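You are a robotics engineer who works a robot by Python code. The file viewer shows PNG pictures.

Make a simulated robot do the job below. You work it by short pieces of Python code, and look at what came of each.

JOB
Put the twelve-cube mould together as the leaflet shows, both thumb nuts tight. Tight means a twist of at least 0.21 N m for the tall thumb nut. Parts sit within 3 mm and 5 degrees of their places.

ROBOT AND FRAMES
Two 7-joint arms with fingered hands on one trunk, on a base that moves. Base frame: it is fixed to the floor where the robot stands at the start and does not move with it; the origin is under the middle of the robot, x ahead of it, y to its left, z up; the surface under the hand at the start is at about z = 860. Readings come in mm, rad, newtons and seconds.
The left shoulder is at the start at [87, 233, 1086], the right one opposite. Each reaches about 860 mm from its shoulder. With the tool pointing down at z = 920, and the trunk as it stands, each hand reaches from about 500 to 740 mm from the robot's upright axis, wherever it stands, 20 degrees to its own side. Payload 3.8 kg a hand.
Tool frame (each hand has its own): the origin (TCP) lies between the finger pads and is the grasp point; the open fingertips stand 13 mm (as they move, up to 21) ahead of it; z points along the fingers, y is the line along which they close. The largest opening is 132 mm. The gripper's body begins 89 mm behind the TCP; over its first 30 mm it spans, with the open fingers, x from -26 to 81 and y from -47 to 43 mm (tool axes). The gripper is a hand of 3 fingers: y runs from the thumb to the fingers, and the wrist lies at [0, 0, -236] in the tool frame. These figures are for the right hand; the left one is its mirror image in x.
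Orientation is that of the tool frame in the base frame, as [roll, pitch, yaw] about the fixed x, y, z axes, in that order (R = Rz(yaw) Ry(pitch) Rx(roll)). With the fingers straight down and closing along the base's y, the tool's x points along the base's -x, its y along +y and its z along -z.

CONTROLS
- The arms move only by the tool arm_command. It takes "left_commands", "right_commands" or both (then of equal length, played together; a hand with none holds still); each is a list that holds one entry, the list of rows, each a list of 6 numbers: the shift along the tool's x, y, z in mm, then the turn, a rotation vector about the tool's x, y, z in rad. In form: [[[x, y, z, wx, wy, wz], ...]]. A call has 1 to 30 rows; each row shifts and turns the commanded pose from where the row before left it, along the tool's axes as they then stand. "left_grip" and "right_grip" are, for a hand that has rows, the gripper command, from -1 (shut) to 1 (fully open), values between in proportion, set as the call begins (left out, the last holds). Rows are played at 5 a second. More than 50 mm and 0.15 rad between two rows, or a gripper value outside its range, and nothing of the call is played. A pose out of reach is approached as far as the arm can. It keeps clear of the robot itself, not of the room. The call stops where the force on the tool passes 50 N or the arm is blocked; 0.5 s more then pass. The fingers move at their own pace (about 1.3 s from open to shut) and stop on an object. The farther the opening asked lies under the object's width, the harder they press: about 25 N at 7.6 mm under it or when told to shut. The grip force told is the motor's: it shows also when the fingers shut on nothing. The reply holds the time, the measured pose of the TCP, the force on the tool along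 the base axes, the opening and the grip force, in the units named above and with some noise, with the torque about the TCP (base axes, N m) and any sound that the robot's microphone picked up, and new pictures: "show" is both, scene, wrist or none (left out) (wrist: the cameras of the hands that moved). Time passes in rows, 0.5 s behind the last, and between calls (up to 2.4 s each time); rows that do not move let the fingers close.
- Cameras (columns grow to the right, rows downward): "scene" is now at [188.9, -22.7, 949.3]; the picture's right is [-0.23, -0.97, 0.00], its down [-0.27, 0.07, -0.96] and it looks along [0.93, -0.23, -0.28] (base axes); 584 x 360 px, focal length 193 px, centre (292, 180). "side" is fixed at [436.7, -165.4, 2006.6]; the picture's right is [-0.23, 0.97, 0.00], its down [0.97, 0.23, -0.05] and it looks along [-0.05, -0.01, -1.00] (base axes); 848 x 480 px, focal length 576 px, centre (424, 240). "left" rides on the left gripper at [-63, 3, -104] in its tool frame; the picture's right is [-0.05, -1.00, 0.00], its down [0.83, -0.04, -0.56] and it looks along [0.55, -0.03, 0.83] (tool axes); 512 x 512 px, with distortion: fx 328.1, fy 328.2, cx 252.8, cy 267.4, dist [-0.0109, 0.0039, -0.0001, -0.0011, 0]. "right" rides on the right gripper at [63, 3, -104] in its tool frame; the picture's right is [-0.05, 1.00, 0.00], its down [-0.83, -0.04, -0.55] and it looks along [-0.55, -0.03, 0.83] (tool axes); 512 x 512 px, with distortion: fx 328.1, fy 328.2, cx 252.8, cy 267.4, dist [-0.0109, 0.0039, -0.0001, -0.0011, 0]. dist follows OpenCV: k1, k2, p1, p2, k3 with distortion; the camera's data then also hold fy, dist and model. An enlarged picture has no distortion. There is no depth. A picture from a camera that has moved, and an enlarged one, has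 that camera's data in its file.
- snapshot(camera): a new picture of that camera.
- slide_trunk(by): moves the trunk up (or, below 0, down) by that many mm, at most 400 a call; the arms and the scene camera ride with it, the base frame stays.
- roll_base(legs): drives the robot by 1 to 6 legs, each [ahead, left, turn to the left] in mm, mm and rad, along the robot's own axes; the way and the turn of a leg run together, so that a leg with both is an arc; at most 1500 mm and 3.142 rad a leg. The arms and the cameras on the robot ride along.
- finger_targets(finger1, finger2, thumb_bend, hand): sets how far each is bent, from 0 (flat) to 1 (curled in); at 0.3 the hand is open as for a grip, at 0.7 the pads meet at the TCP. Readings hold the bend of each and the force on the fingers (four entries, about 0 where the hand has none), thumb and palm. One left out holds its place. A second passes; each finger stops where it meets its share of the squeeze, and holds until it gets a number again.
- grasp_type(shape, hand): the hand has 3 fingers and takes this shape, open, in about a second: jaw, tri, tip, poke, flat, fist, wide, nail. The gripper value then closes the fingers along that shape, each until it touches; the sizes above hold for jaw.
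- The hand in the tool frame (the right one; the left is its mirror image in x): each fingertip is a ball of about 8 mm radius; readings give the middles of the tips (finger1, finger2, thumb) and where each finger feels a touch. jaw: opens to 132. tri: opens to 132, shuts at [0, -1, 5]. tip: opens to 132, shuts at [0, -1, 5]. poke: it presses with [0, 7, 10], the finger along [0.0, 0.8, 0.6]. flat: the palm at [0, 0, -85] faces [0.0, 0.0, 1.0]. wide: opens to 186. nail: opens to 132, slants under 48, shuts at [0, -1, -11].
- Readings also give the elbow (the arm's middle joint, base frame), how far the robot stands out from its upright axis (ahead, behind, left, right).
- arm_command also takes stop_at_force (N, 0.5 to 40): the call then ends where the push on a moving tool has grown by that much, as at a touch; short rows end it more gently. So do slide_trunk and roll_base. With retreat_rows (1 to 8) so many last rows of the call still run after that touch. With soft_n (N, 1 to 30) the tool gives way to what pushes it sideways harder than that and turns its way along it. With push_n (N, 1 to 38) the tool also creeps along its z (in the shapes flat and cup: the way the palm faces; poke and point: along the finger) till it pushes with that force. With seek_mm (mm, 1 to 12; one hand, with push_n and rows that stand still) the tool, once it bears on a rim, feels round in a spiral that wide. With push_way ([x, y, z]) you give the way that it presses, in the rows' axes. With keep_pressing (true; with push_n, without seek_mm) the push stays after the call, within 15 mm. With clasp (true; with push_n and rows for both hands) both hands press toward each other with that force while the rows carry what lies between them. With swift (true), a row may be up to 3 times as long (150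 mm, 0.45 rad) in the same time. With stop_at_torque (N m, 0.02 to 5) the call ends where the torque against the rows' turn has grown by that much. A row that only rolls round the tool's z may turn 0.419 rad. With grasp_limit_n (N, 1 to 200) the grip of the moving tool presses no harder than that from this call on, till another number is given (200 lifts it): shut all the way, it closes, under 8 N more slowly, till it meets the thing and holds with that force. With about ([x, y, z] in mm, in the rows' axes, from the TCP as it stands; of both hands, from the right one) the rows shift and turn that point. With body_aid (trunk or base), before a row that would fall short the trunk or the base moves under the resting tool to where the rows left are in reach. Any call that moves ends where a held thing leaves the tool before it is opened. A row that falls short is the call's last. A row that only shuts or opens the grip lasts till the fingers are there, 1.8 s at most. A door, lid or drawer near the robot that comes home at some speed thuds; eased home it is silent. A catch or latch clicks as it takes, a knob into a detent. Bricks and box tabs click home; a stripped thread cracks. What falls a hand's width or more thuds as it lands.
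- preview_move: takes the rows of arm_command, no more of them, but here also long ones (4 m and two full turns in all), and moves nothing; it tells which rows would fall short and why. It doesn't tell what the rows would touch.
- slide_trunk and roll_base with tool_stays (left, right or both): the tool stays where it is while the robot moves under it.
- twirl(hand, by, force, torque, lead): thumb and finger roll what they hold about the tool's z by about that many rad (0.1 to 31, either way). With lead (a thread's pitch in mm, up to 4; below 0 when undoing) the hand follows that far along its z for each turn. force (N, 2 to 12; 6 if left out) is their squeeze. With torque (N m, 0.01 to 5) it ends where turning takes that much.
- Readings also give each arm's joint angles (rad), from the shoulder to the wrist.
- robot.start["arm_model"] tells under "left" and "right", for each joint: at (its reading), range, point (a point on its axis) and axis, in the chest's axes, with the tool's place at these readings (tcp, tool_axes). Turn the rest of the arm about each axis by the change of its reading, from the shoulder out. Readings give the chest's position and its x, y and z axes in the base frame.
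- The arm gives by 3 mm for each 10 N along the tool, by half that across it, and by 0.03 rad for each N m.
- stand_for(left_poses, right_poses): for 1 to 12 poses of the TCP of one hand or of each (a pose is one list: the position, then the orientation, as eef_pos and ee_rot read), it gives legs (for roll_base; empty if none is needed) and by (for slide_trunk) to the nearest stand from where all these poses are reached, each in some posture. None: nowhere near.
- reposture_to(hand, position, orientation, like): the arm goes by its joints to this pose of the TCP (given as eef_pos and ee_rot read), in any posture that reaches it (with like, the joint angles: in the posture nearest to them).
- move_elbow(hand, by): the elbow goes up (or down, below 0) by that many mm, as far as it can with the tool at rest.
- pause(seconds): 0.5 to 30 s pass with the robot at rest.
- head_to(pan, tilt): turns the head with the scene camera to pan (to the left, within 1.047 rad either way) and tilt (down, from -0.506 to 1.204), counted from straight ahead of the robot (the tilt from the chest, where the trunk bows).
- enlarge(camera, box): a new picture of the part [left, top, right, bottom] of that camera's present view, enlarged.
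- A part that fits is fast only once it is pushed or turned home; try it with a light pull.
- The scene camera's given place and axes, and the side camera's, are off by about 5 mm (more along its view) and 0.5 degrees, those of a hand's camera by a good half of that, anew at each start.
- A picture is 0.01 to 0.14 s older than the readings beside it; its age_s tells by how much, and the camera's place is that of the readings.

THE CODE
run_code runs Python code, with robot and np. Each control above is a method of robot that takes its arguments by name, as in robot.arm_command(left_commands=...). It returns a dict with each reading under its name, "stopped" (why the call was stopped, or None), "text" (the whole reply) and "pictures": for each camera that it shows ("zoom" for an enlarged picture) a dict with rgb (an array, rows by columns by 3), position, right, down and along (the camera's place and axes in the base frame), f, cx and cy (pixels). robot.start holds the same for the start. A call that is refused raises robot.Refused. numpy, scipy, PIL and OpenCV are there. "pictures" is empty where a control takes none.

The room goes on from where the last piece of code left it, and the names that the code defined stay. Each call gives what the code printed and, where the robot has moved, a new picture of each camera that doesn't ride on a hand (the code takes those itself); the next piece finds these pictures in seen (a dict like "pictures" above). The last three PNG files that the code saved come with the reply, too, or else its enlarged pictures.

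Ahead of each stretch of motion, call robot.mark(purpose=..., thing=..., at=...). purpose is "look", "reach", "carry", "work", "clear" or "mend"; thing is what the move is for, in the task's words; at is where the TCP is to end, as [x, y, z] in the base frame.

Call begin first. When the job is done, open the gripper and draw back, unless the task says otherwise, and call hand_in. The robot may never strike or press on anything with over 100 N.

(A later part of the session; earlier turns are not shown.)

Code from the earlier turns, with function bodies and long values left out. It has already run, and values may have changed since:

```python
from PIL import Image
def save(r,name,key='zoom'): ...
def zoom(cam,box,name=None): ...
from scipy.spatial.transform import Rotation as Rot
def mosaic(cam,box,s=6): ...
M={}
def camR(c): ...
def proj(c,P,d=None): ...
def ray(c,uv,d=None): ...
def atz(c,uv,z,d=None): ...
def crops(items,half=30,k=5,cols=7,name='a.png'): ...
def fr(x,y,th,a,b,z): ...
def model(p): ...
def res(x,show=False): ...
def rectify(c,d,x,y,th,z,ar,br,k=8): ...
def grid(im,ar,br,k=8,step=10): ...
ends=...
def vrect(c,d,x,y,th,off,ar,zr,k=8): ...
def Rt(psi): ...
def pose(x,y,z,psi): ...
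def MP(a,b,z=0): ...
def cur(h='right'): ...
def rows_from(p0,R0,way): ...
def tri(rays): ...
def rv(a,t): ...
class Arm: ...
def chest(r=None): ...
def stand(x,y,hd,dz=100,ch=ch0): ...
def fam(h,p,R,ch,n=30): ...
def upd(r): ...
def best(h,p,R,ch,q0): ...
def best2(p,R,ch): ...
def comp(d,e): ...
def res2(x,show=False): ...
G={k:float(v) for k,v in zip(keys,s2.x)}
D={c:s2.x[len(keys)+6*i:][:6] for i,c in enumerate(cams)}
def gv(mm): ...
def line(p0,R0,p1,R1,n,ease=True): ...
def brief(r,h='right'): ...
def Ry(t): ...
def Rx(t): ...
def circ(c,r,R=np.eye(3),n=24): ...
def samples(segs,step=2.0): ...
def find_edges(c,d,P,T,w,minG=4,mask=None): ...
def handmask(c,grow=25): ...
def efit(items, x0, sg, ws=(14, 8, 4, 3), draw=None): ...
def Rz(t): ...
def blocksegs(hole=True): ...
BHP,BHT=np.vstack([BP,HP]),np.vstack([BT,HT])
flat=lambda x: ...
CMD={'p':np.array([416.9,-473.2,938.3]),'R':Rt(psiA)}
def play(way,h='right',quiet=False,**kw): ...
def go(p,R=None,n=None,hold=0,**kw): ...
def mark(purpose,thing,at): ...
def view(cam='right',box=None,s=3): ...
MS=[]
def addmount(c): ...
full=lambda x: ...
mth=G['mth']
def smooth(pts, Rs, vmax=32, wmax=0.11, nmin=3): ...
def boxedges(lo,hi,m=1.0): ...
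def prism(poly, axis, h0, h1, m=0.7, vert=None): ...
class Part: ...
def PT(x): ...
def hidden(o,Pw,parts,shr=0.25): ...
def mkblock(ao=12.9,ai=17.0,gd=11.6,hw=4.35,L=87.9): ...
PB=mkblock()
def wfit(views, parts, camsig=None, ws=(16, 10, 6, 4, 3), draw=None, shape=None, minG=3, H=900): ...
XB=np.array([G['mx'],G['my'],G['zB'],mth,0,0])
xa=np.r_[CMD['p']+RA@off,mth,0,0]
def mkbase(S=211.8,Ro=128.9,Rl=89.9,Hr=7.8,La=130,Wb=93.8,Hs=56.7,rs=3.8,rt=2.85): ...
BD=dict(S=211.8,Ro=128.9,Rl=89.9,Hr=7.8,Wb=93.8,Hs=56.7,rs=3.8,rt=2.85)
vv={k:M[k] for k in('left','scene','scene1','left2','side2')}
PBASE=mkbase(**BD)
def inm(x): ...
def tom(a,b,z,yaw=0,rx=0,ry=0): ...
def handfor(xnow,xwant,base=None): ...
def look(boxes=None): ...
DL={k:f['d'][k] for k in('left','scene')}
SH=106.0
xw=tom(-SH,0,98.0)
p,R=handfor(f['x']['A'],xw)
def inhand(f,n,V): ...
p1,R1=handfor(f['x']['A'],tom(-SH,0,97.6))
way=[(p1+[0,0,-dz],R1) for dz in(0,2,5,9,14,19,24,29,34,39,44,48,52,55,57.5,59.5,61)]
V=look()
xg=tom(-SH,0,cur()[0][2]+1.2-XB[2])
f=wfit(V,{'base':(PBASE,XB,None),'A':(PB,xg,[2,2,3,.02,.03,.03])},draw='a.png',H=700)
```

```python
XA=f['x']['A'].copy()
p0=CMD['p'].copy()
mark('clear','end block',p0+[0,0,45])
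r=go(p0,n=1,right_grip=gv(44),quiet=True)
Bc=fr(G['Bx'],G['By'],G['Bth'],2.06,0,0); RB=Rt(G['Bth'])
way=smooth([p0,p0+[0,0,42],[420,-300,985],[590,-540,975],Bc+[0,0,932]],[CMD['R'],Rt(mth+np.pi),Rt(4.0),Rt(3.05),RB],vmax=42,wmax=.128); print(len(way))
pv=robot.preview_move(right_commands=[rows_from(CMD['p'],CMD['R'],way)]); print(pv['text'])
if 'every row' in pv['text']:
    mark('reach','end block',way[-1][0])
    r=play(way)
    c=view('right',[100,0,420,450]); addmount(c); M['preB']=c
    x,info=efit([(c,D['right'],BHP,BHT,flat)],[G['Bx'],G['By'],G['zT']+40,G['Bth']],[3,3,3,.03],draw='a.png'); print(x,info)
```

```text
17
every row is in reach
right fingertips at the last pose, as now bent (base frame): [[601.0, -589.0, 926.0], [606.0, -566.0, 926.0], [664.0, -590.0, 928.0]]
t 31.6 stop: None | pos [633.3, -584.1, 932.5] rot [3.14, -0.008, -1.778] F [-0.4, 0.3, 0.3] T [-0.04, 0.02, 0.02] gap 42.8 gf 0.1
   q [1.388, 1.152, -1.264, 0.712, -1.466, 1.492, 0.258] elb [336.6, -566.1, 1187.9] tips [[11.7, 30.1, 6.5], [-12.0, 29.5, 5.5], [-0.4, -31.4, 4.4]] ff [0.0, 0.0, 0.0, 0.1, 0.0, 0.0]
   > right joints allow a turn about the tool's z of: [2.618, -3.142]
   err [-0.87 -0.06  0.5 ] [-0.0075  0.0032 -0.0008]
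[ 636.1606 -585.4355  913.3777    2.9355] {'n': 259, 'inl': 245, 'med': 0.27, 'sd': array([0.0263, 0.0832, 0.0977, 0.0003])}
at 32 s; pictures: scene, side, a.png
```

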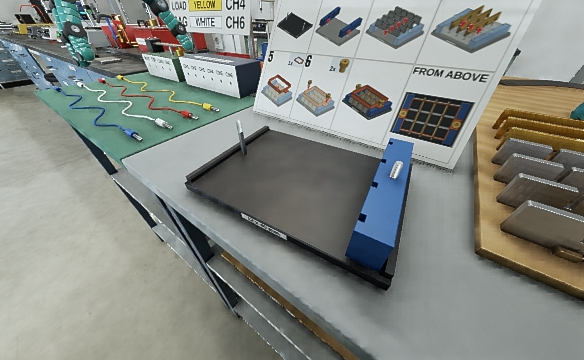

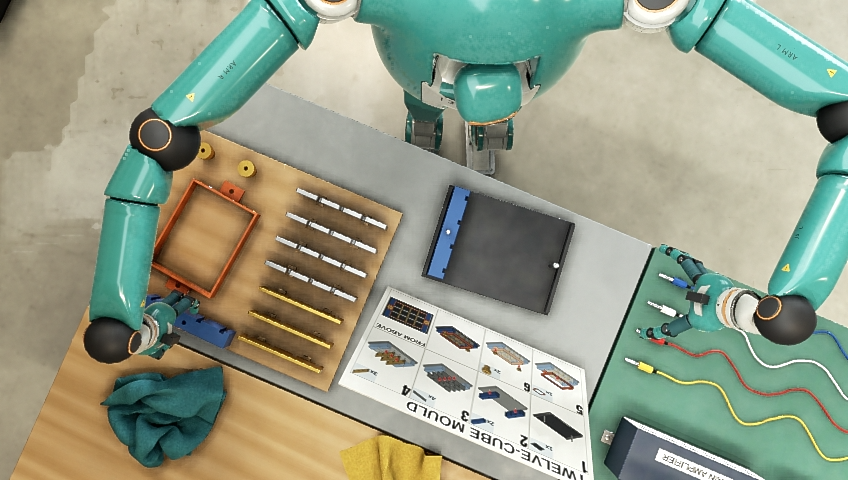

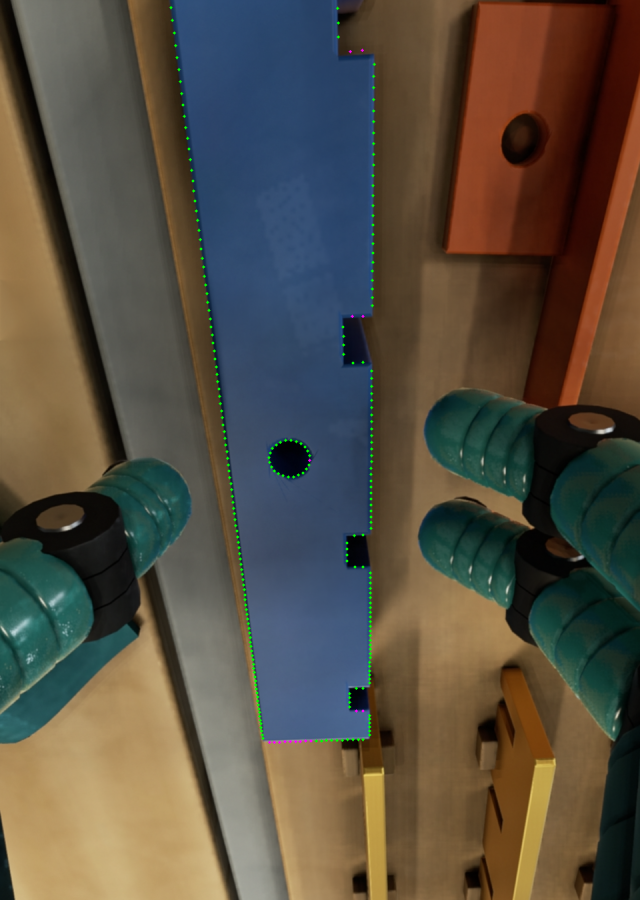

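```python
g=fr(636.2,-585.0,2.9355,2.06,0,905.0); RB=Rt(2.9355)
mark('reach','end block',g)
r=go(g,RB,n=4,stop_at_force=6)
if r['stopped'] is None:
    r=go(g,n=1,right_grip=-1)
    c=view('right',[100,0,420,450]); addmount(c)
    x,info=efit([(c,D['right'],BHP,BHT,flat)],x,[3,3,3,.03]); print(x,info)
    offB=CMD['R'].T@(x[:3]-CMD['p']); print(offB)
    RA=Rt(mth+np.pi); tgt=tom(SH,0,104)[:3]-RA@offB
    way=smooth([g,g+[0,0,50],[520,-470,990],[410,-270,992],[380,-40,985],tgt],[RB,RB,Rt(3.5),Rt(4.2),RA,RA],vmax=34,wmax=.11); print(len(way))
    print(robot.preview_move(right_commands=[rows_from(CMD['p'],CMD['R'],way)])['text'])
```

```text
t 33.0 stop: None | pos [633.4, -583.7, 905.4] rot [3.14, -0.006, -1.778] F [-0.1, 0.7, 0.1] T [-0.01, 0.0, -0.03] gap 42.8 gf 0.1
   q [1.346, 1.126, -1.264, 0.688, -1.463, 1.447, 0.246] elb [335.9, -566.3, 1174.9] tips [[11.7, 30.1, 6.5], [-12.0, 29.5, 5.5], [-0.4, -31.4, 4.4]] ff [0.1, 0.0, 0.0, 0.1, 0.1, 0.0]
   > right joints allow a turn about the tool's z of: [2.793, -3.142]
   err [-0.78  0.88  0.4 ] [-0.0055  0.0028 -0.0011]
t 34.9 stop: None | pos [634.1, -584.4, 904.1] rot [3.14, -0.008, -1.778] F [1.2, 0.6, -0.3] T [-0.03, 0.04, -0.02] gap 24.8 gf 25.3
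   q [1.346, 1.124, -1.264, 0.688, -1.463, 1.447, 0.246] elb [342.1, -565.2, 1174.3] tips [[12.2, 19.0, 5.1], [-12.3, 19.7, 4.7], [-0.3, -22.3, 3.3]] ff [11.6, 11.8, 0.0, 0.1, 23.8, 0.1]
   > left_mean force: [0.02, 0.02, -0.17]
   > right_mean force: [0.26, 0.01, 0.23]
   > right_touch: [[12.1, 14.4, 5.4], [-11.6, 13.9, 5.1], [0.6, -15.9, 4.2]]
   > right joints allow a turn about the tool's z of: [2.793, -3.142]
   err [-0.08  0.18 -0.9 ] [-0.0075  0.0032 -0.0011]
[ 636.7334 -584.5296  913.2172    2.9366] {'n': 234, 'inl': 228, 'med': 0.37, 'sd': array([0.0231, 0.0765, 0.0681, 0.0002])}
[-0.5696 -2.4858 -8.2172]
27
every row is in reach
right fingertips at the last pose, as now bent (base frame): [[384.0, 53.0, 966.0], [360.0, 55.0, 966.0], [375.0, 95.0, 967.0]]
at 35 s; pictures: scene, side, 343_zoom.png, 344_zoom.png, 345_zoom.png
```

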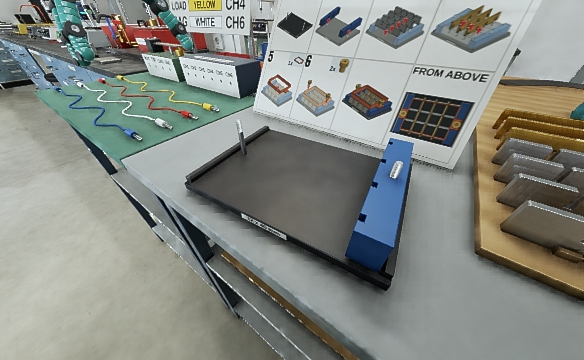

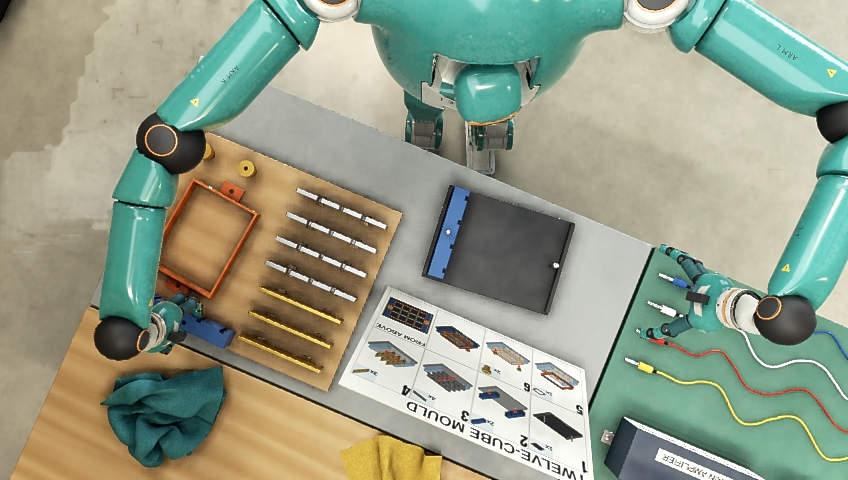

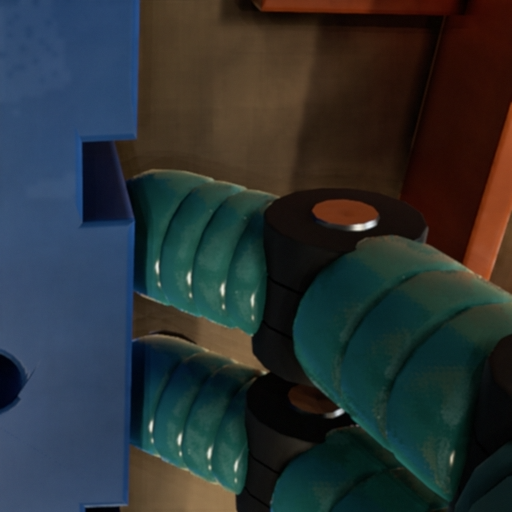

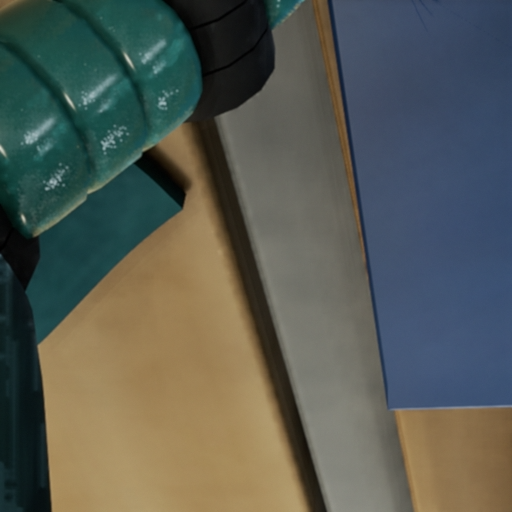

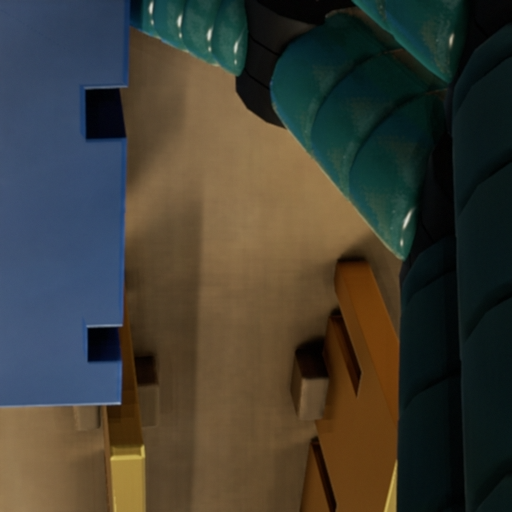

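```python
tgt=tom(SH,0,104.5)[:3]-RA@offB
way=smooth([g,g+[0,0,50],[520,-470,990],[410,-270,992],[380,-40,985],tgt],[RB,RB,Rt(3.5),Rt(4.2),RA,RA],vmax=34,wmax=.11)
mark('carry','end block',tgt)
r=play(way)
V=look({'left':([120,190,420,430],4)})
f=wfit(V,{'base':(PBASE,XB,None),'A':(PB,XA,[.3,.3,.3,.003,.002,.002]),'B':(PB,tom(SH,0,102,np.pi),[3,3,3,.02,.03,.03])},ws=(24,16,10,6,4,3),draw='a.png',H=700)
print(inm(f['x']['A']),inm(f['x']['B']),f['sd']['B'],f['st']); print(inhand(f,'B',V)[:3])
```

```text
t 40.8 stop: None | pos [373.0, 73.3, 971.2] rot [3.138, -0.001, -0.078] F [-0.3, -0.7, -15.6] T [-0.02, -0.03, 0.02] gap 23.0 gf 25.0
   q [1.829, 0.113, -1.285, 1.112, -1.527, 1.569, 0.073] elb [341.7, -223.4, 1209.4] tips [[12.2, 19.1, 6.0], [-11.5, 18.6, 5.9], [-0.3, -22.3, 3.3]] ff [10.9, 10.9, 0.1, 0.1, 21.6, 0.0]
   > right_touch: [[12.6, 14.2, 5.5], [-12.4, 14.4, 6.2], [0.3, -15.5, 4.2]]
   > right joints allow a turn about the tool's z of: [2.967, -2.967]
   err [-1.28  0.5  -1.78] [-0.0037 -0.0007 -0.0011]
[-105.8046    0.6799   39.6962   -0.0024   -0.0008    0.0008] [107.1493   1.5241 100.2636   3.1371   0.0209   0.0041] [0.0952 0.0981 0.0664 0.0009 0.0008 0.0019] {'right:B': (197, 211), 'left:base': (211, 230), 'left:A': (187, 206), 'left:B': (291, 308), 'scene:base': (357, 387), 'scene:A': (315, 328), 'scene:B': (424, 451)}
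(array([-1.3782, -3.228 , -5.836 ]), array([[-0.0013,  0.9998, -0.0196],
       [ 1.    ,  0.0014,  0.0079],
       [ 0.008 , -0.0196, -0.9998]]), array([373.5935,  73.2376, 971.1347]))
at 41 s; pictures: scene, side
```

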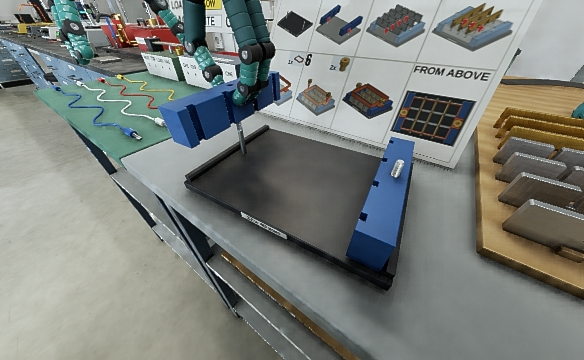

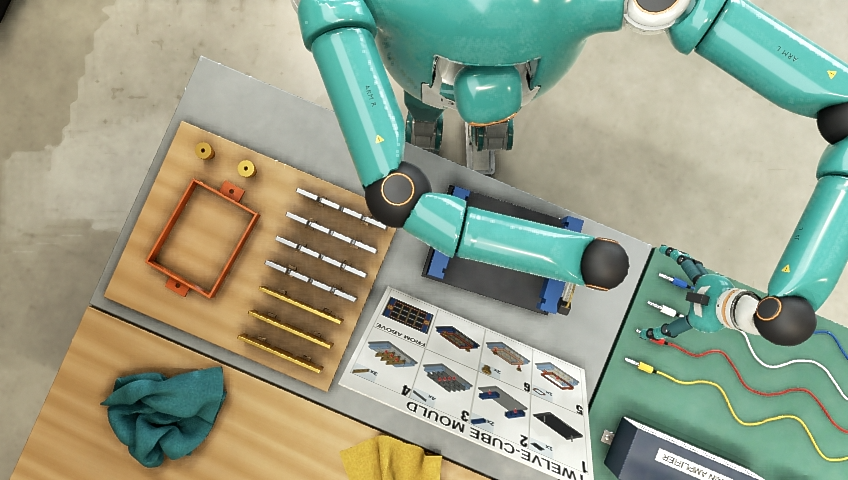

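```python
XA=f['x']['A'].copy()
xw=tom(SH+.1,0.3,97.6,np.pi-0.001); p,R=handfor(f['x']['B'],xw)
mark('carry','end block',p)
r=go(p,R,n=2)
V=look({'left':([120,190,420,430],4)})
f=wfit(V,{'base':(PBASE,XB,None),'A':(PB,XA,[.3,.3,.3,.003,.002,.002]),'B':(PB,xw,[3,3,3,.02,.03,.03])},draw='a.png',H=700)
print(inm(f['x']['A']),inm(f['x']['B']),f['st']); print(inhand(f,'B',V)[:3])
```

```text
t 41.3 stop: None | pos [375.6, 72.5, 967.7] rot [3.139, 0.021, -0.08] F [0.0, 0.4, -15.8] T [-0.03, -0.02, 0.01] gap 23.0 gf 25.1
   q [1.82, 0.112, -1.281, 1.094, -1.517, 1.571, 0.052] elb [343.5, -225.5, 1202.2] tips [[12.2, 19.1, 6.0], [-11.5, 18.6, 5.9], [-0.3, -22.3, 3.3]] ff [10.8, 10.9, 0.1, 0.1, 21.7, 0.1]
   > right_touch: [[12.4, 14.4, 6.4], [-12.1, 13.6, 5.9], [-0.3, -16.1, 4.6]]
   > right joints allow a turn about the tool's z of: [2.967, -2.967]
   err [ 0.25  0.84 -2.58] [ 0.0015 -0.     -0.0066]
[-105.7734    0.7127   39.7713   -0.0024   -0.0008    0.0006] [106.0351  -0.3269  97.3292   3.1393  -0.0016   0.0019] {'right:B': (198, 211), 'left:base': (184, 225), 'left:A': (199, 221), 'left:B': (283, 309), 'scene:base': (354, 377), 'scene:A': (316, 328), 'scene:B': (438, 454)}
(array([-1.449 , -3.1669, -5.7972]), array([[-0.0002,  0.9998, -0.0176],
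       [ 1.    ,  0.0004,  0.0076],
       [ 0.0076, -0.0175, -0.9998]]), array([375.3142,  72.0403, 968.2162]))
at 41 s; pictures: scene, side
```

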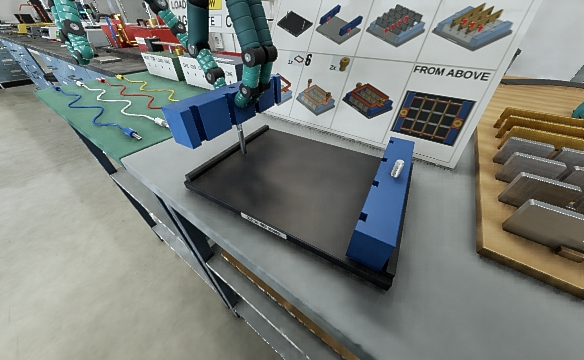

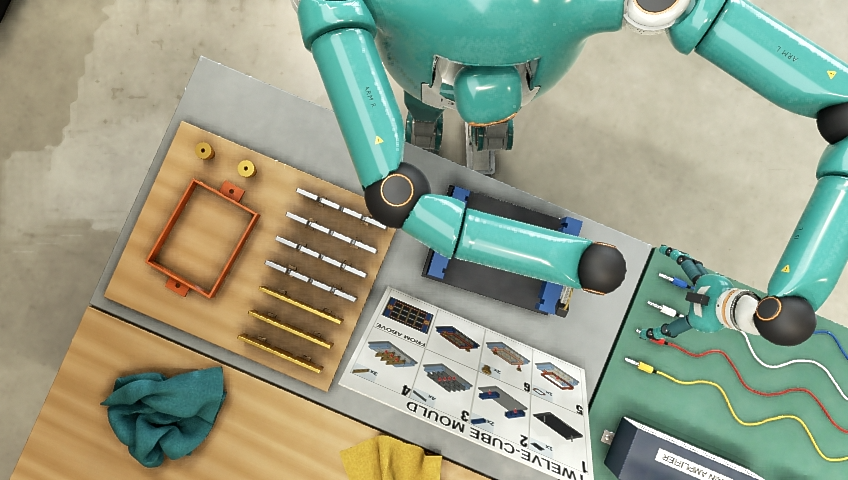

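```python
p1,R1=handfor(f['x']['B'],tom(SH+.2,0.2,97.3,np.pi-.002))
way=[(p1+[0,0,-dz],R1) for dz in(2,5,9,14,19,24,29,34,39,44,48,52,55,57.5,59.5,61.5)]
mark('carry','end block',p1+[0,0,-58])
r=play(way,stop_at_force=10)
V=look({'left':([120,190,420,430],4)})
xg=tom(SH,0,max(39.7,cur()[0][2]+5.8-XB[2]),np.pi)
f=wfit(V,{'base':(PBASE,XB,None),'A':(PB,XA,[.3,.3,.3,.003,.002,.002]),'B':(PB,xg,[2,2,3,.02,.03,.03])},draw='a.png',H=700)
print(inm(f['x']['A']),inm(f['x']['B']),f['st']); print(inhand(f,'B',V)[:3])
```

```text
t 44.7 stop: None | pos [374.7, 72.5, 910.3] rot [3.141, 0.02, -0.08] F [1.1, 1.0, -8.9] T [0.0, -0.02, 0.02] gap 23.0 gf 25.3
   q [1.735, 0.079, -1.347, 1.077, -1.574, 1.487, 0.045] elb [341.2, -227.3, 1174.9] tips [[12.2, 19.1, 6.0], [-11.5, 18.6, 5.9], [-0.3, -22.3, 3.3]] ff [11.0, 11.0, 0.2, 0.0, 22.6, 0.0]
   > right_touch: [[11.7, 13.9, 6.2], [-12.0, 13.6, 6.4], [0.1, -15.8, 4.1]]
   > right joints allow a turn about the tool's z of: [2.967, -2.967]
   err [-0.14  0.64  1.54] [ 0.0054  0.0003 -0.0069]
[-105.7804    0.6112   39.6312   -0.0021   -0.001     0.0006] [105.9818  -0.3162  39.7021   3.1384   0.0008   0.002 ] {'right:base': (85, 87), 'right:B': (180, 200), 'left:base': (197, 219), 'left:A': (246, 286), 'left:B': (207, 225), 'scene:base': (229, 252), 'scene:A': (313, 328), 'scene:B': (333, 357)}
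(array([-1.2515, -3.115 , -6.0133]), array([[-0.0005,  0.9998, -0.0213],
       [ 1.    ,  0.0006,  0.0049],
       [ 0.0049, -0.0213, -0.9998]]), array([375.0932,  72.0705, 910.3666]))
at 45 s; pictures: scene, side
```

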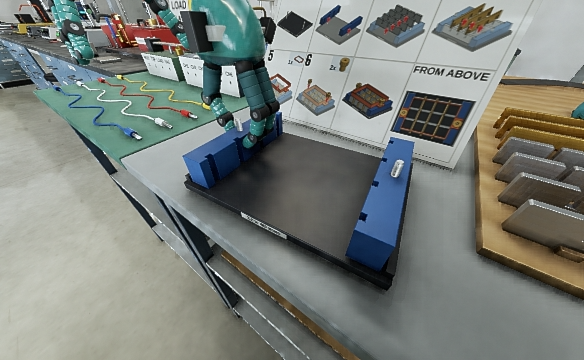

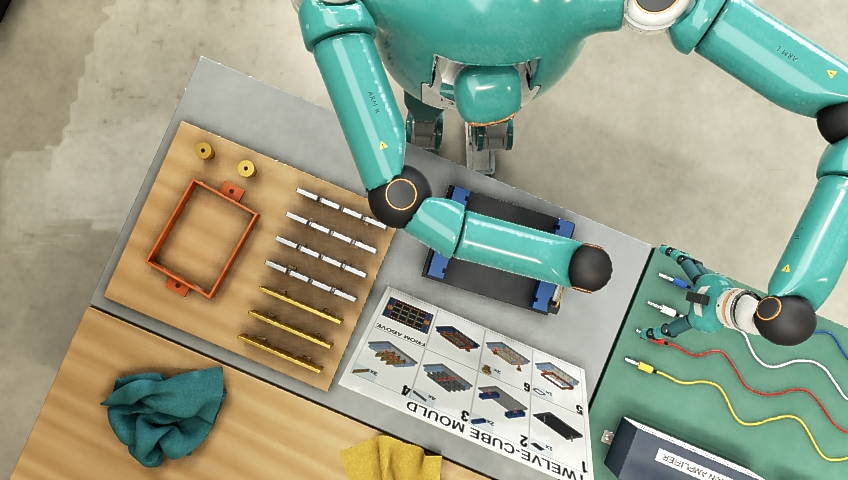

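```python
XA=f['x']['A'].copy(); XBb=f['x']['B'].copy(); DL={k:f['d'][k] for k in('left','scene')}
def mklong(L=93.75,t=4.0,sw=3.4,ch=1.5,sd=20.3):
    poly=[(-L,-ch),(-L,-40+ch),(-L+ch,-40),(L-ch,-40),(L,-40+ch),(L,-ch),(L-ch,0)]
    for g in(46,0,-46): poly+=[(g+sw+ch,0),(g+sw,-ch),(g+sw,-sd),(g-sw,-sd),(g-sw,-ch),(g-sw-ch,0)]
    poly+=[(-L+ch,0)]
    vert=[not(abs(p[1])==ch or abs(p[1]+40)==ch or (p[1] in(0,-40))) for p in poly]
    e=[-L]+[g+k*sw for g in(-46,0,46) for k in(-1,1)]+[L]
    boxes=[((-L+.3,-t,-39.8),(L-.3,t,-sd))]+[((e[i],-t,-25),(e[i+1],t,-1.2)) for i in range(0,8,2)]+[((e[i]+ch,-t,-25),(e[i+1]-ch,t,0)) for i in range(0,8,2)]
    segs=prism(poly,1,-t,t,vert=vert)
    # cross edges of the top faces
    for i in range(0,8,2): segs+=[((e[i]+ch,-t+1,0),(e[i]+ch,t-1,0)),((e[i+1]-ch,-t+1,0),(e[i+1]-ch,t-1,0))]
    return Part(boxes,segs,step=2.0)
def mkcross(L=85.0,t=3.0,sw=4.35,ch=1.5,sd=20.3):
    poly=[(-L+ch,0),(-L,-ch),(-L,-40+ch),(-L+ch,-40)]
    for g in(-72,-24,24,72): poly+=[(g-sw-ch,-40),(g-sw,-40+ch),(g-sw,-40+sd),(g+sw,-40+sd),(g+sw,-40+ch),(g+sw+ch,-40)]
    poly+=[(L-ch,-40),(L,-40+ch),(L,-ch),(L-ch,0)]
    vert=[p[1]==-40+sd for p in poly]
    e=[-L]+[g+k*sw for g in(-72,-24,24,72) for k in(-1,1)]+[L]
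    boxes=[((-L+ch,-t,-40+sd),(L-ch,t,0)),((-L,-t,-40+sd),(L,t,-1.2))]+[((e[i],-t,-38.8),(e[i+1],t,-15)) for i in range(0,10,2)]
    segs=prism(poly,1,-t,t,vert=vert)+[((k*(L-ch),-t+.7,0),(k*(L-ch),t-.7,0)) for k in(-1,1)]
    return Part(boxes,segs,step=2.0)
PLg=mklong(); PCr=mkcross()
zt=G['zT']+40; XT=[]
for e in ends:
    a,b=[atz(M['side'],u,zt,D['side']) for u in e]; c=(a+b)/2; XT.append(np.r_[c,np.arctan2(*(b-a)[1::-1]),0,0])
tp={str(i):(PLg if i<4 else PCr,XT[i],[1,1,.5,.01,.002,.002]) for i in range(7)}
tp['A']=(PB,[G['Ax'],G['Ay'],zt,G['Ath'],0,0],None)
ft=wfit({k:M[k] for k in('side','right2','right3')},tp,ws=(6,4,3),draw='b.png',camsig={'side':[.3,.3,.3,.0003,.0003,.0003],'right2':[.5,.5,.5,.001,.001,.001],'right3':[.5,.5,.5,.001,.001,.001]},H=700)
XT=[ft['x'][str(i)] for i in range(7)]; print(np.array(XT),ft['st'])
p0=CMD['p'].copy()
mark('clear','end block',p0+[0,0,50])
r=go(p0,n=1,right_grip=gv(42),quiet=True)
r=go(p0+[0,0,48],Rt(mth+np.pi),n=3,quiet=True)
R1=Rt(XT[0][3]+np.pi/2); p1=np.r_[XT[0][:2],930]
way=smooth([CMD['p'],[372,-60,975],[362,-280,968],p1],[CMD['R'],Rt(4.1),Rt(3.15),R1],vmax=42,wmax=.128); print(len(way))
pv=robot.preview_move(right_commands=[rows_from(CMD['p'],CMD['R'],way)]); print(pv['text'])
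if 'every row' in pv['text']:
    mark('reach','long plate',p1)
    r=play(way,right_grip=gv(18))
    c=view('right',[60,0,460,450]); addmount(c); Image.fromarray(c['rgb']).save('a.png')
```

```text
[[ 358.5514 -344.5026  912.6582    1.3976   -0.0001   -0.0002]
 [ 407.8352 -353.0699  912.6743    1.3975   -0.0012    0.0007]
 [ 457.0611 -361.6694  912.8031    1.3972   -0.0024    0.0001]
 [ 506.3119 -370.2836  912.7389    1.3975   -0.0041   -0.0004]
 [ 555.4928 -378.8868  912.8984    1.398    -0.0027   -0.0001]
 [ 604.7522 -387.4499  912.762     1.3979   -0.0034    0.0001]
 [ 653.9737 -396.0284  912.685     1.3984   -0.0036   -0.0005]] {'side:0': (292, 361), 'side:1': (470, 473), 'side:2': (292, 416), 'side:3': (319, 418), 'side:4': (348, 362), 'side:5': (340, 360), 'side:6': (343, 364), 'side:A': (578, 616), 'right2:0': (318, 414), 'right2:1': (328, 411), 'right2:2': (388, 402), 'right2:3': (391, 407), 'right2:4': (341, 363), 'right2:5': (334, 378), 'right2:6': (271, 295), 'right2:A': (577, 586), 'right3:0': (209, 241), 'right3:1': (251, 273), 'right3:2': (223, 256), 'right3:3': (143, 210), 'right3:A': (278, 287)}
14
every row is in reach
right fingertips at the last pose, as now bent (base frame): [[327.0, -351.0, 925.0], [331.0, -328.0, 925.0], [387.0, -350.0, 926.0]]
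t 51.1 stop: None | pos [357.1, -344.7, 930.4] rot [-3.138, -0.004, -1.745] F [-0.1, -0.3, 0.1] T [-0.01, 0.02, 0.02] gap 18.1 gf 0.0
   q [1.365, 1.424, -1.257, 2.339, -1.585, 1.396, 1.599] elb [284.5, -627.1, 1218.5] tips [[11.8, 16.9, 5.4], [-12.0, 16.8, 4.5], [-0.6, -17.9, 4.1]] ff [0.1, 0.1, 0.1, 0.0, 0.1, 0.1]
   > right joints allow a turn about the tool's z of: [1.396, -4.538]
   err [-1.45 -0.2   0.4 ] [-0.0046 -0.0028 -0.001 ]
at 51 s; pictures: scene, side, a.png
```

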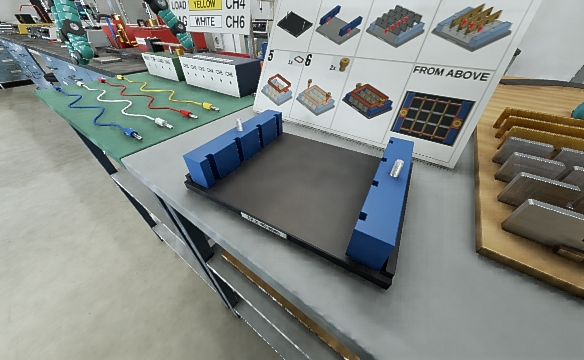

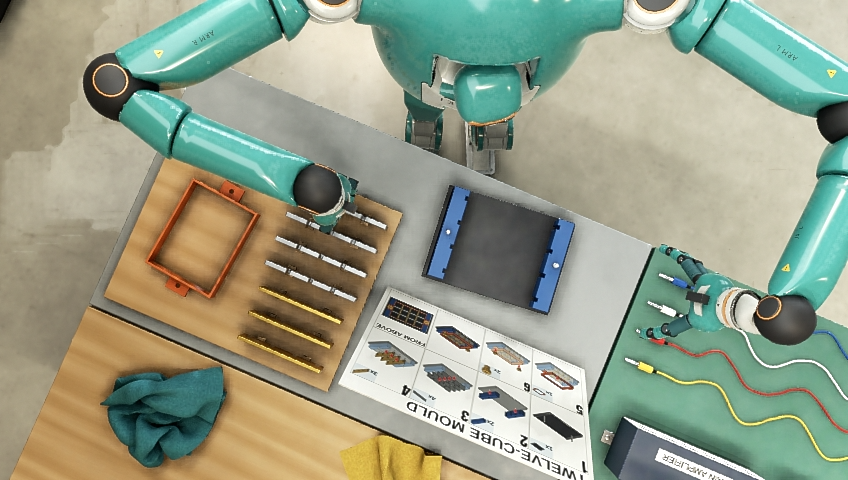

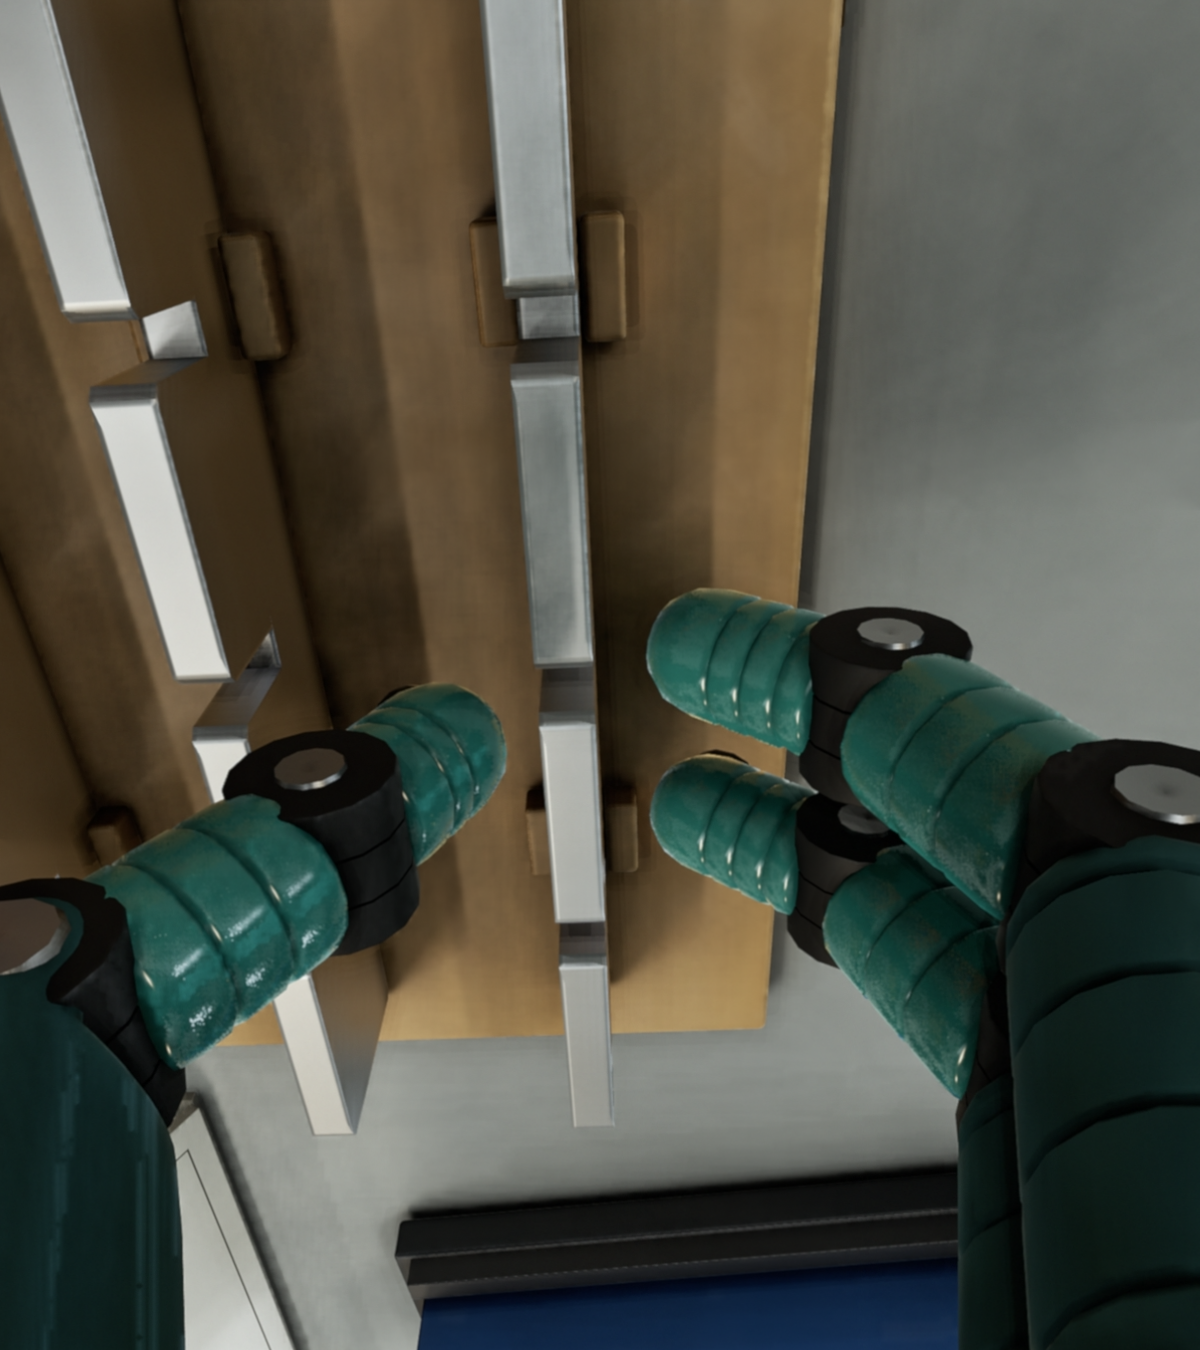

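```python
print(np.mean(MS,0),np.std(MS,0),len(MS))
FIX=[.01,.01,.01,1e-5,1e-5,1e-5]
def seepart(c,part,x,sg=(2,2,2,.02,.004,.004),ws=(16,10,6,4,3),draw=None):
    c.pop('d',None)
    f=wfit({'right':c},{'p':(part,x,list(sg))},camsig={'right':FIX},ws=ws,draw=draw)
    t,R,pt,Rt_=inhand(f,'p',{'right':c}); print('part',f['x']['p'],f['st'],'in tool',t.round(2),'tool',pt.round(2)); return f['x']['p'],t,R,pt,Rt_
x,t,R,pt,Rto=seepart(c,PLg,XT[0],draw='a.png')
def graspat(t,Rto,depth):
    # shift of the hand that puts the part's top middle on the tool axis, depth above the tip centres
    return CMD['p']+Rto@(t-np.array([0,0,4.5-depth]))
g=graspat(t,Rto,9.5); print(g)
mark('reach','long plate',g)
r=go(g,n=3,stop_at_force=5)
if r['stopped'] is None:
    r=go(g,n=1,right_grip=-1)
    c=view('right',[130,0,380,450]); addmount(c)
    x,t,R,pt,Rto=seepart(c,PLg,x,draw='a.png'); print(R)
```

```text
[  62.6782    3.6565 -104.786    -0.4532   -0.4763    1.5711] [0.9405 0.5062 0.6424 0.0014 0.002  0.001 ] 11
part [ 359.2068 -344.6308  912.082     1.3967   -0.0069    0.0012] {'right:p': (296, 343)} in tool [-1.29 -1.46 18.7 ] tool [ 357.51 -345.53  930.78]
[ 360.2594 -343.6293  906.2987]
t 52.4 stop: None | pos [357.1, -344.2, 907.3] rot [-3.138, -0.004, -1.743] F [-0.8, -0.5, 0.0] T [0.0, 0.02, -0.01] gap 18.1 gf 0.2
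   q [1.344, 1.398, -1.311, 2.321, -1.651, 1.354, 1.606] elb [290.9, -623.3, 1212.5] tips [[11.8, 16.9, 5.4], [-12.0, 16.8, 4.5], [-0.6, -17.9, 4.1]] ff [0.0, 0.0, 0.0, 0.0, 0.0, 0.0]
   > right joints allow a turn about the tool's z of: [1.396, -4.538]
   err [-3.16 -0.57  1.  ] [-0.0046 -0.0029  0.001 ]
t 53.5 stop: None | pos [357.9, -344.3, 905.5] rot [-3.14, -0.007, -1.744] F [-1.3, 0.9, 0.0] T [0.0, 0.05, -0.02] gap 3.6 gf 24.5
   q [1.344, 1.398, -1.311, 2.323, -1.653, 1.354, 1.607] elb [291.2, -624.5, 1209.1] tips [[11.9, 5.9, 3.8], [-11.5, 6.2, 3.9], [0.1, -5.7, 2.4]] ff [7.4, 7.0, 0.1, 0.0, 24.7, 0.0]
   > left_mean force: [0.09, -0.24, -0.08]
   > right_mean force: [-0.39, -0.01, 0.19]
   > right_touch: [[11.0, 0.7, 5.3], [-10.9, 1.0, 4.3], [0.1, -5.4, 2.9]]
   > right joints allow a turn about the tool's z of: [1.396, -4.538]
   err [-2.36 -0.67 -0.8 ] [-0.0072 -0.0004  0.    ]
part [ 360.071  -343.9856  912.7715    1.3979    0.0007    0.0017] {'right:p': (138, 162)} in tool [-0.54 -0.38 -6.91] tool [ 359.61 -344.5   905.87]
[[-1.     -0.      0.005 ]
 [-0.0001  1.     -0.0026]
 [-0.005  -0.0026 -1.    ]]
at 53 s; pictures: scene, side, a.png
```

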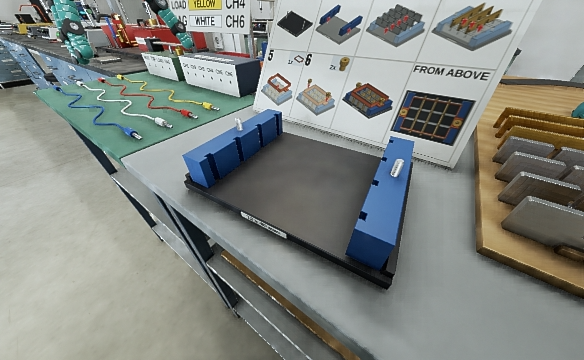

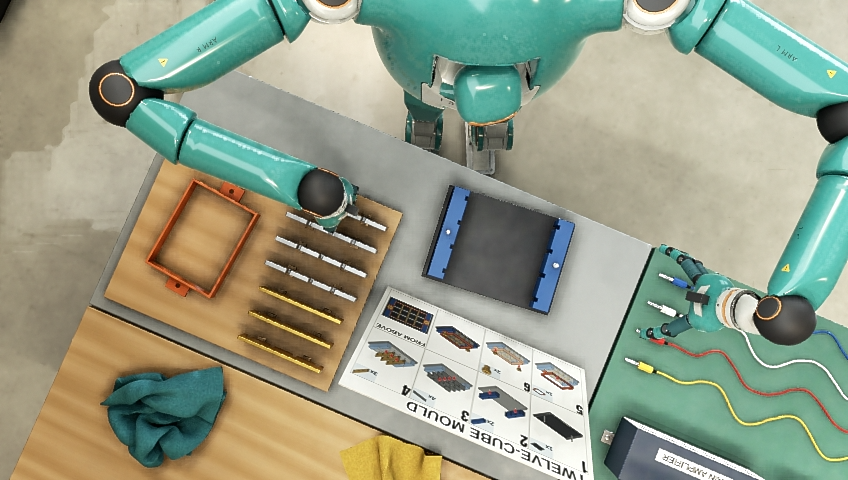

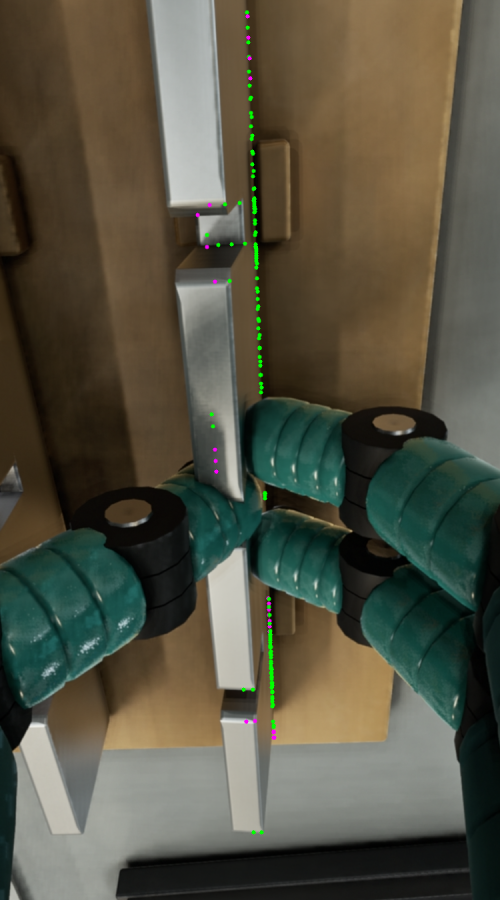

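```python
x2,t,R,pt,Rto=seepart(c,PLg,x+[3.2,-.5,0,0,0.07,0],sg=(2,2,2,.02,.05,.01),ws=(16,10,6,4,3),draw='a.png'); print(R)
zoom('right',[190,200,320,330],'b')
zoom('scene',[500,100,584,260],'c')
```

```text
part [ 363.7423 -344.5804  911.753     1.3999    0.0968   -0.0008] {'right:p': (190, 246)} in tool [-0.59 -4.1  -5.88] tool [ 359.61 -344.5   905.87]
[[-1.      0.0026  0.0074]
 [ 0.0018  0.9951 -0.0986]
 [-0.0076 -0.0985 -0.9951]]
at 53 s; pictures: a.png, b.png, c.png
```

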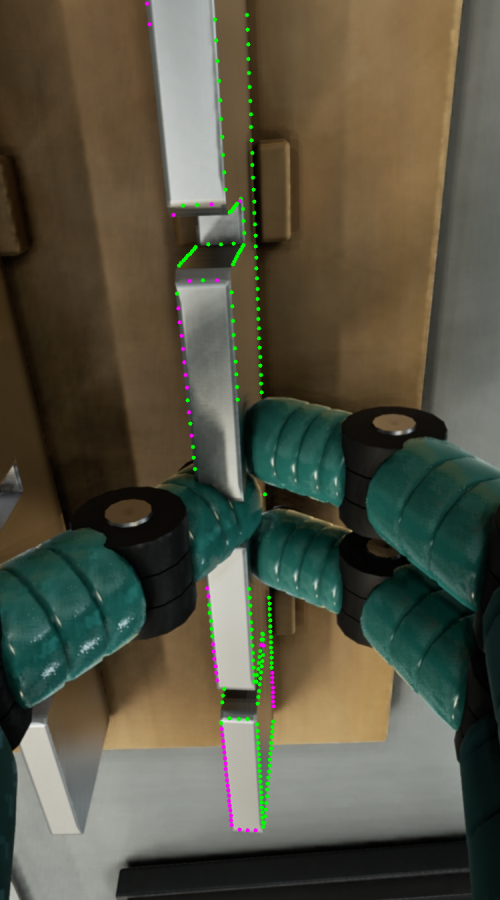

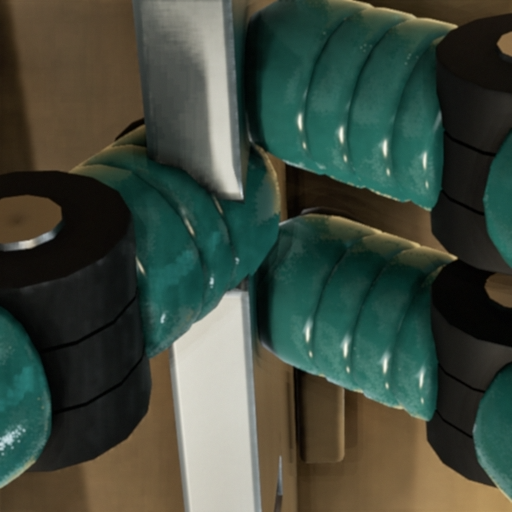

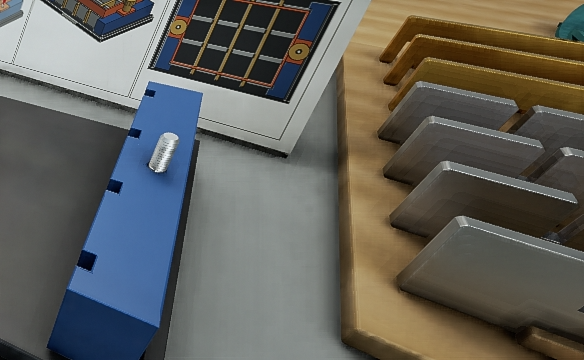

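```python
g=CMD['p'].copy()
mark('carry','long plate',g+[0,0,60])
r=play([(g+[0,0,dz],CMD['R']) for dz in(3,9,18,31,45,55,60)])
c=view('right',[130,0,380,450]); addmount(c)
x3,t,R,pt,Rto=seepart(c,PLg,x2+[0,0,60,0,-.03,0],sg=(2,2,2,.02,.1,.02),ws=(16,10,6,4,3),draw='a.png'); print(R)
zoom('scene',[440,60,584,230],'b')
```

```text
t 56.0 stop: None | pos [360.0, -343.3, 966.0] rot [-3.139, -0.007, -1.743] F [0.0, 0.0, -4.5] T [-0.02, 0.0, 0.0] gap 3.6 gf 25.1
   q [1.445, 1.45, -1.218, 2.334, -1.48, 1.449, 1.581] elb [284.5, -627.1, 1238.2] tips [[11.9, 5.9, 3.8], [-11.9, 5.5, 3.7], [0.1, -5.7, 2.4]] ff [8.8, 8.6, 0.0, 0.1, 29.5, 0.0]
   > right_touch: [[10.7, 0.1, 4.8], [-10.6, -0.3, 4.2], [-0.1, -7.4, 3.7]]
   > right joints allow a turn about the tool's z of: [1.396, -4.538]
   err [-0.26  0.33 -0.3 ] [-0.0073 -0.0014  0.001 ]
part [ 365.0034 -343.7982  972.0853    1.3999    0.1534    0.0041] {'right:p': (223, 250)} in tool [-0.54 -5.22 -6.71] tool [ 359.77 -343.47  965.38]
[[-1.      0.0045  0.0027]
 [ 0.004   0.988  -0.1542]
 [-0.0034 -0.1542 -0.988 ]]
at 56 s; pictures: scene, side, a.png, b.png
```

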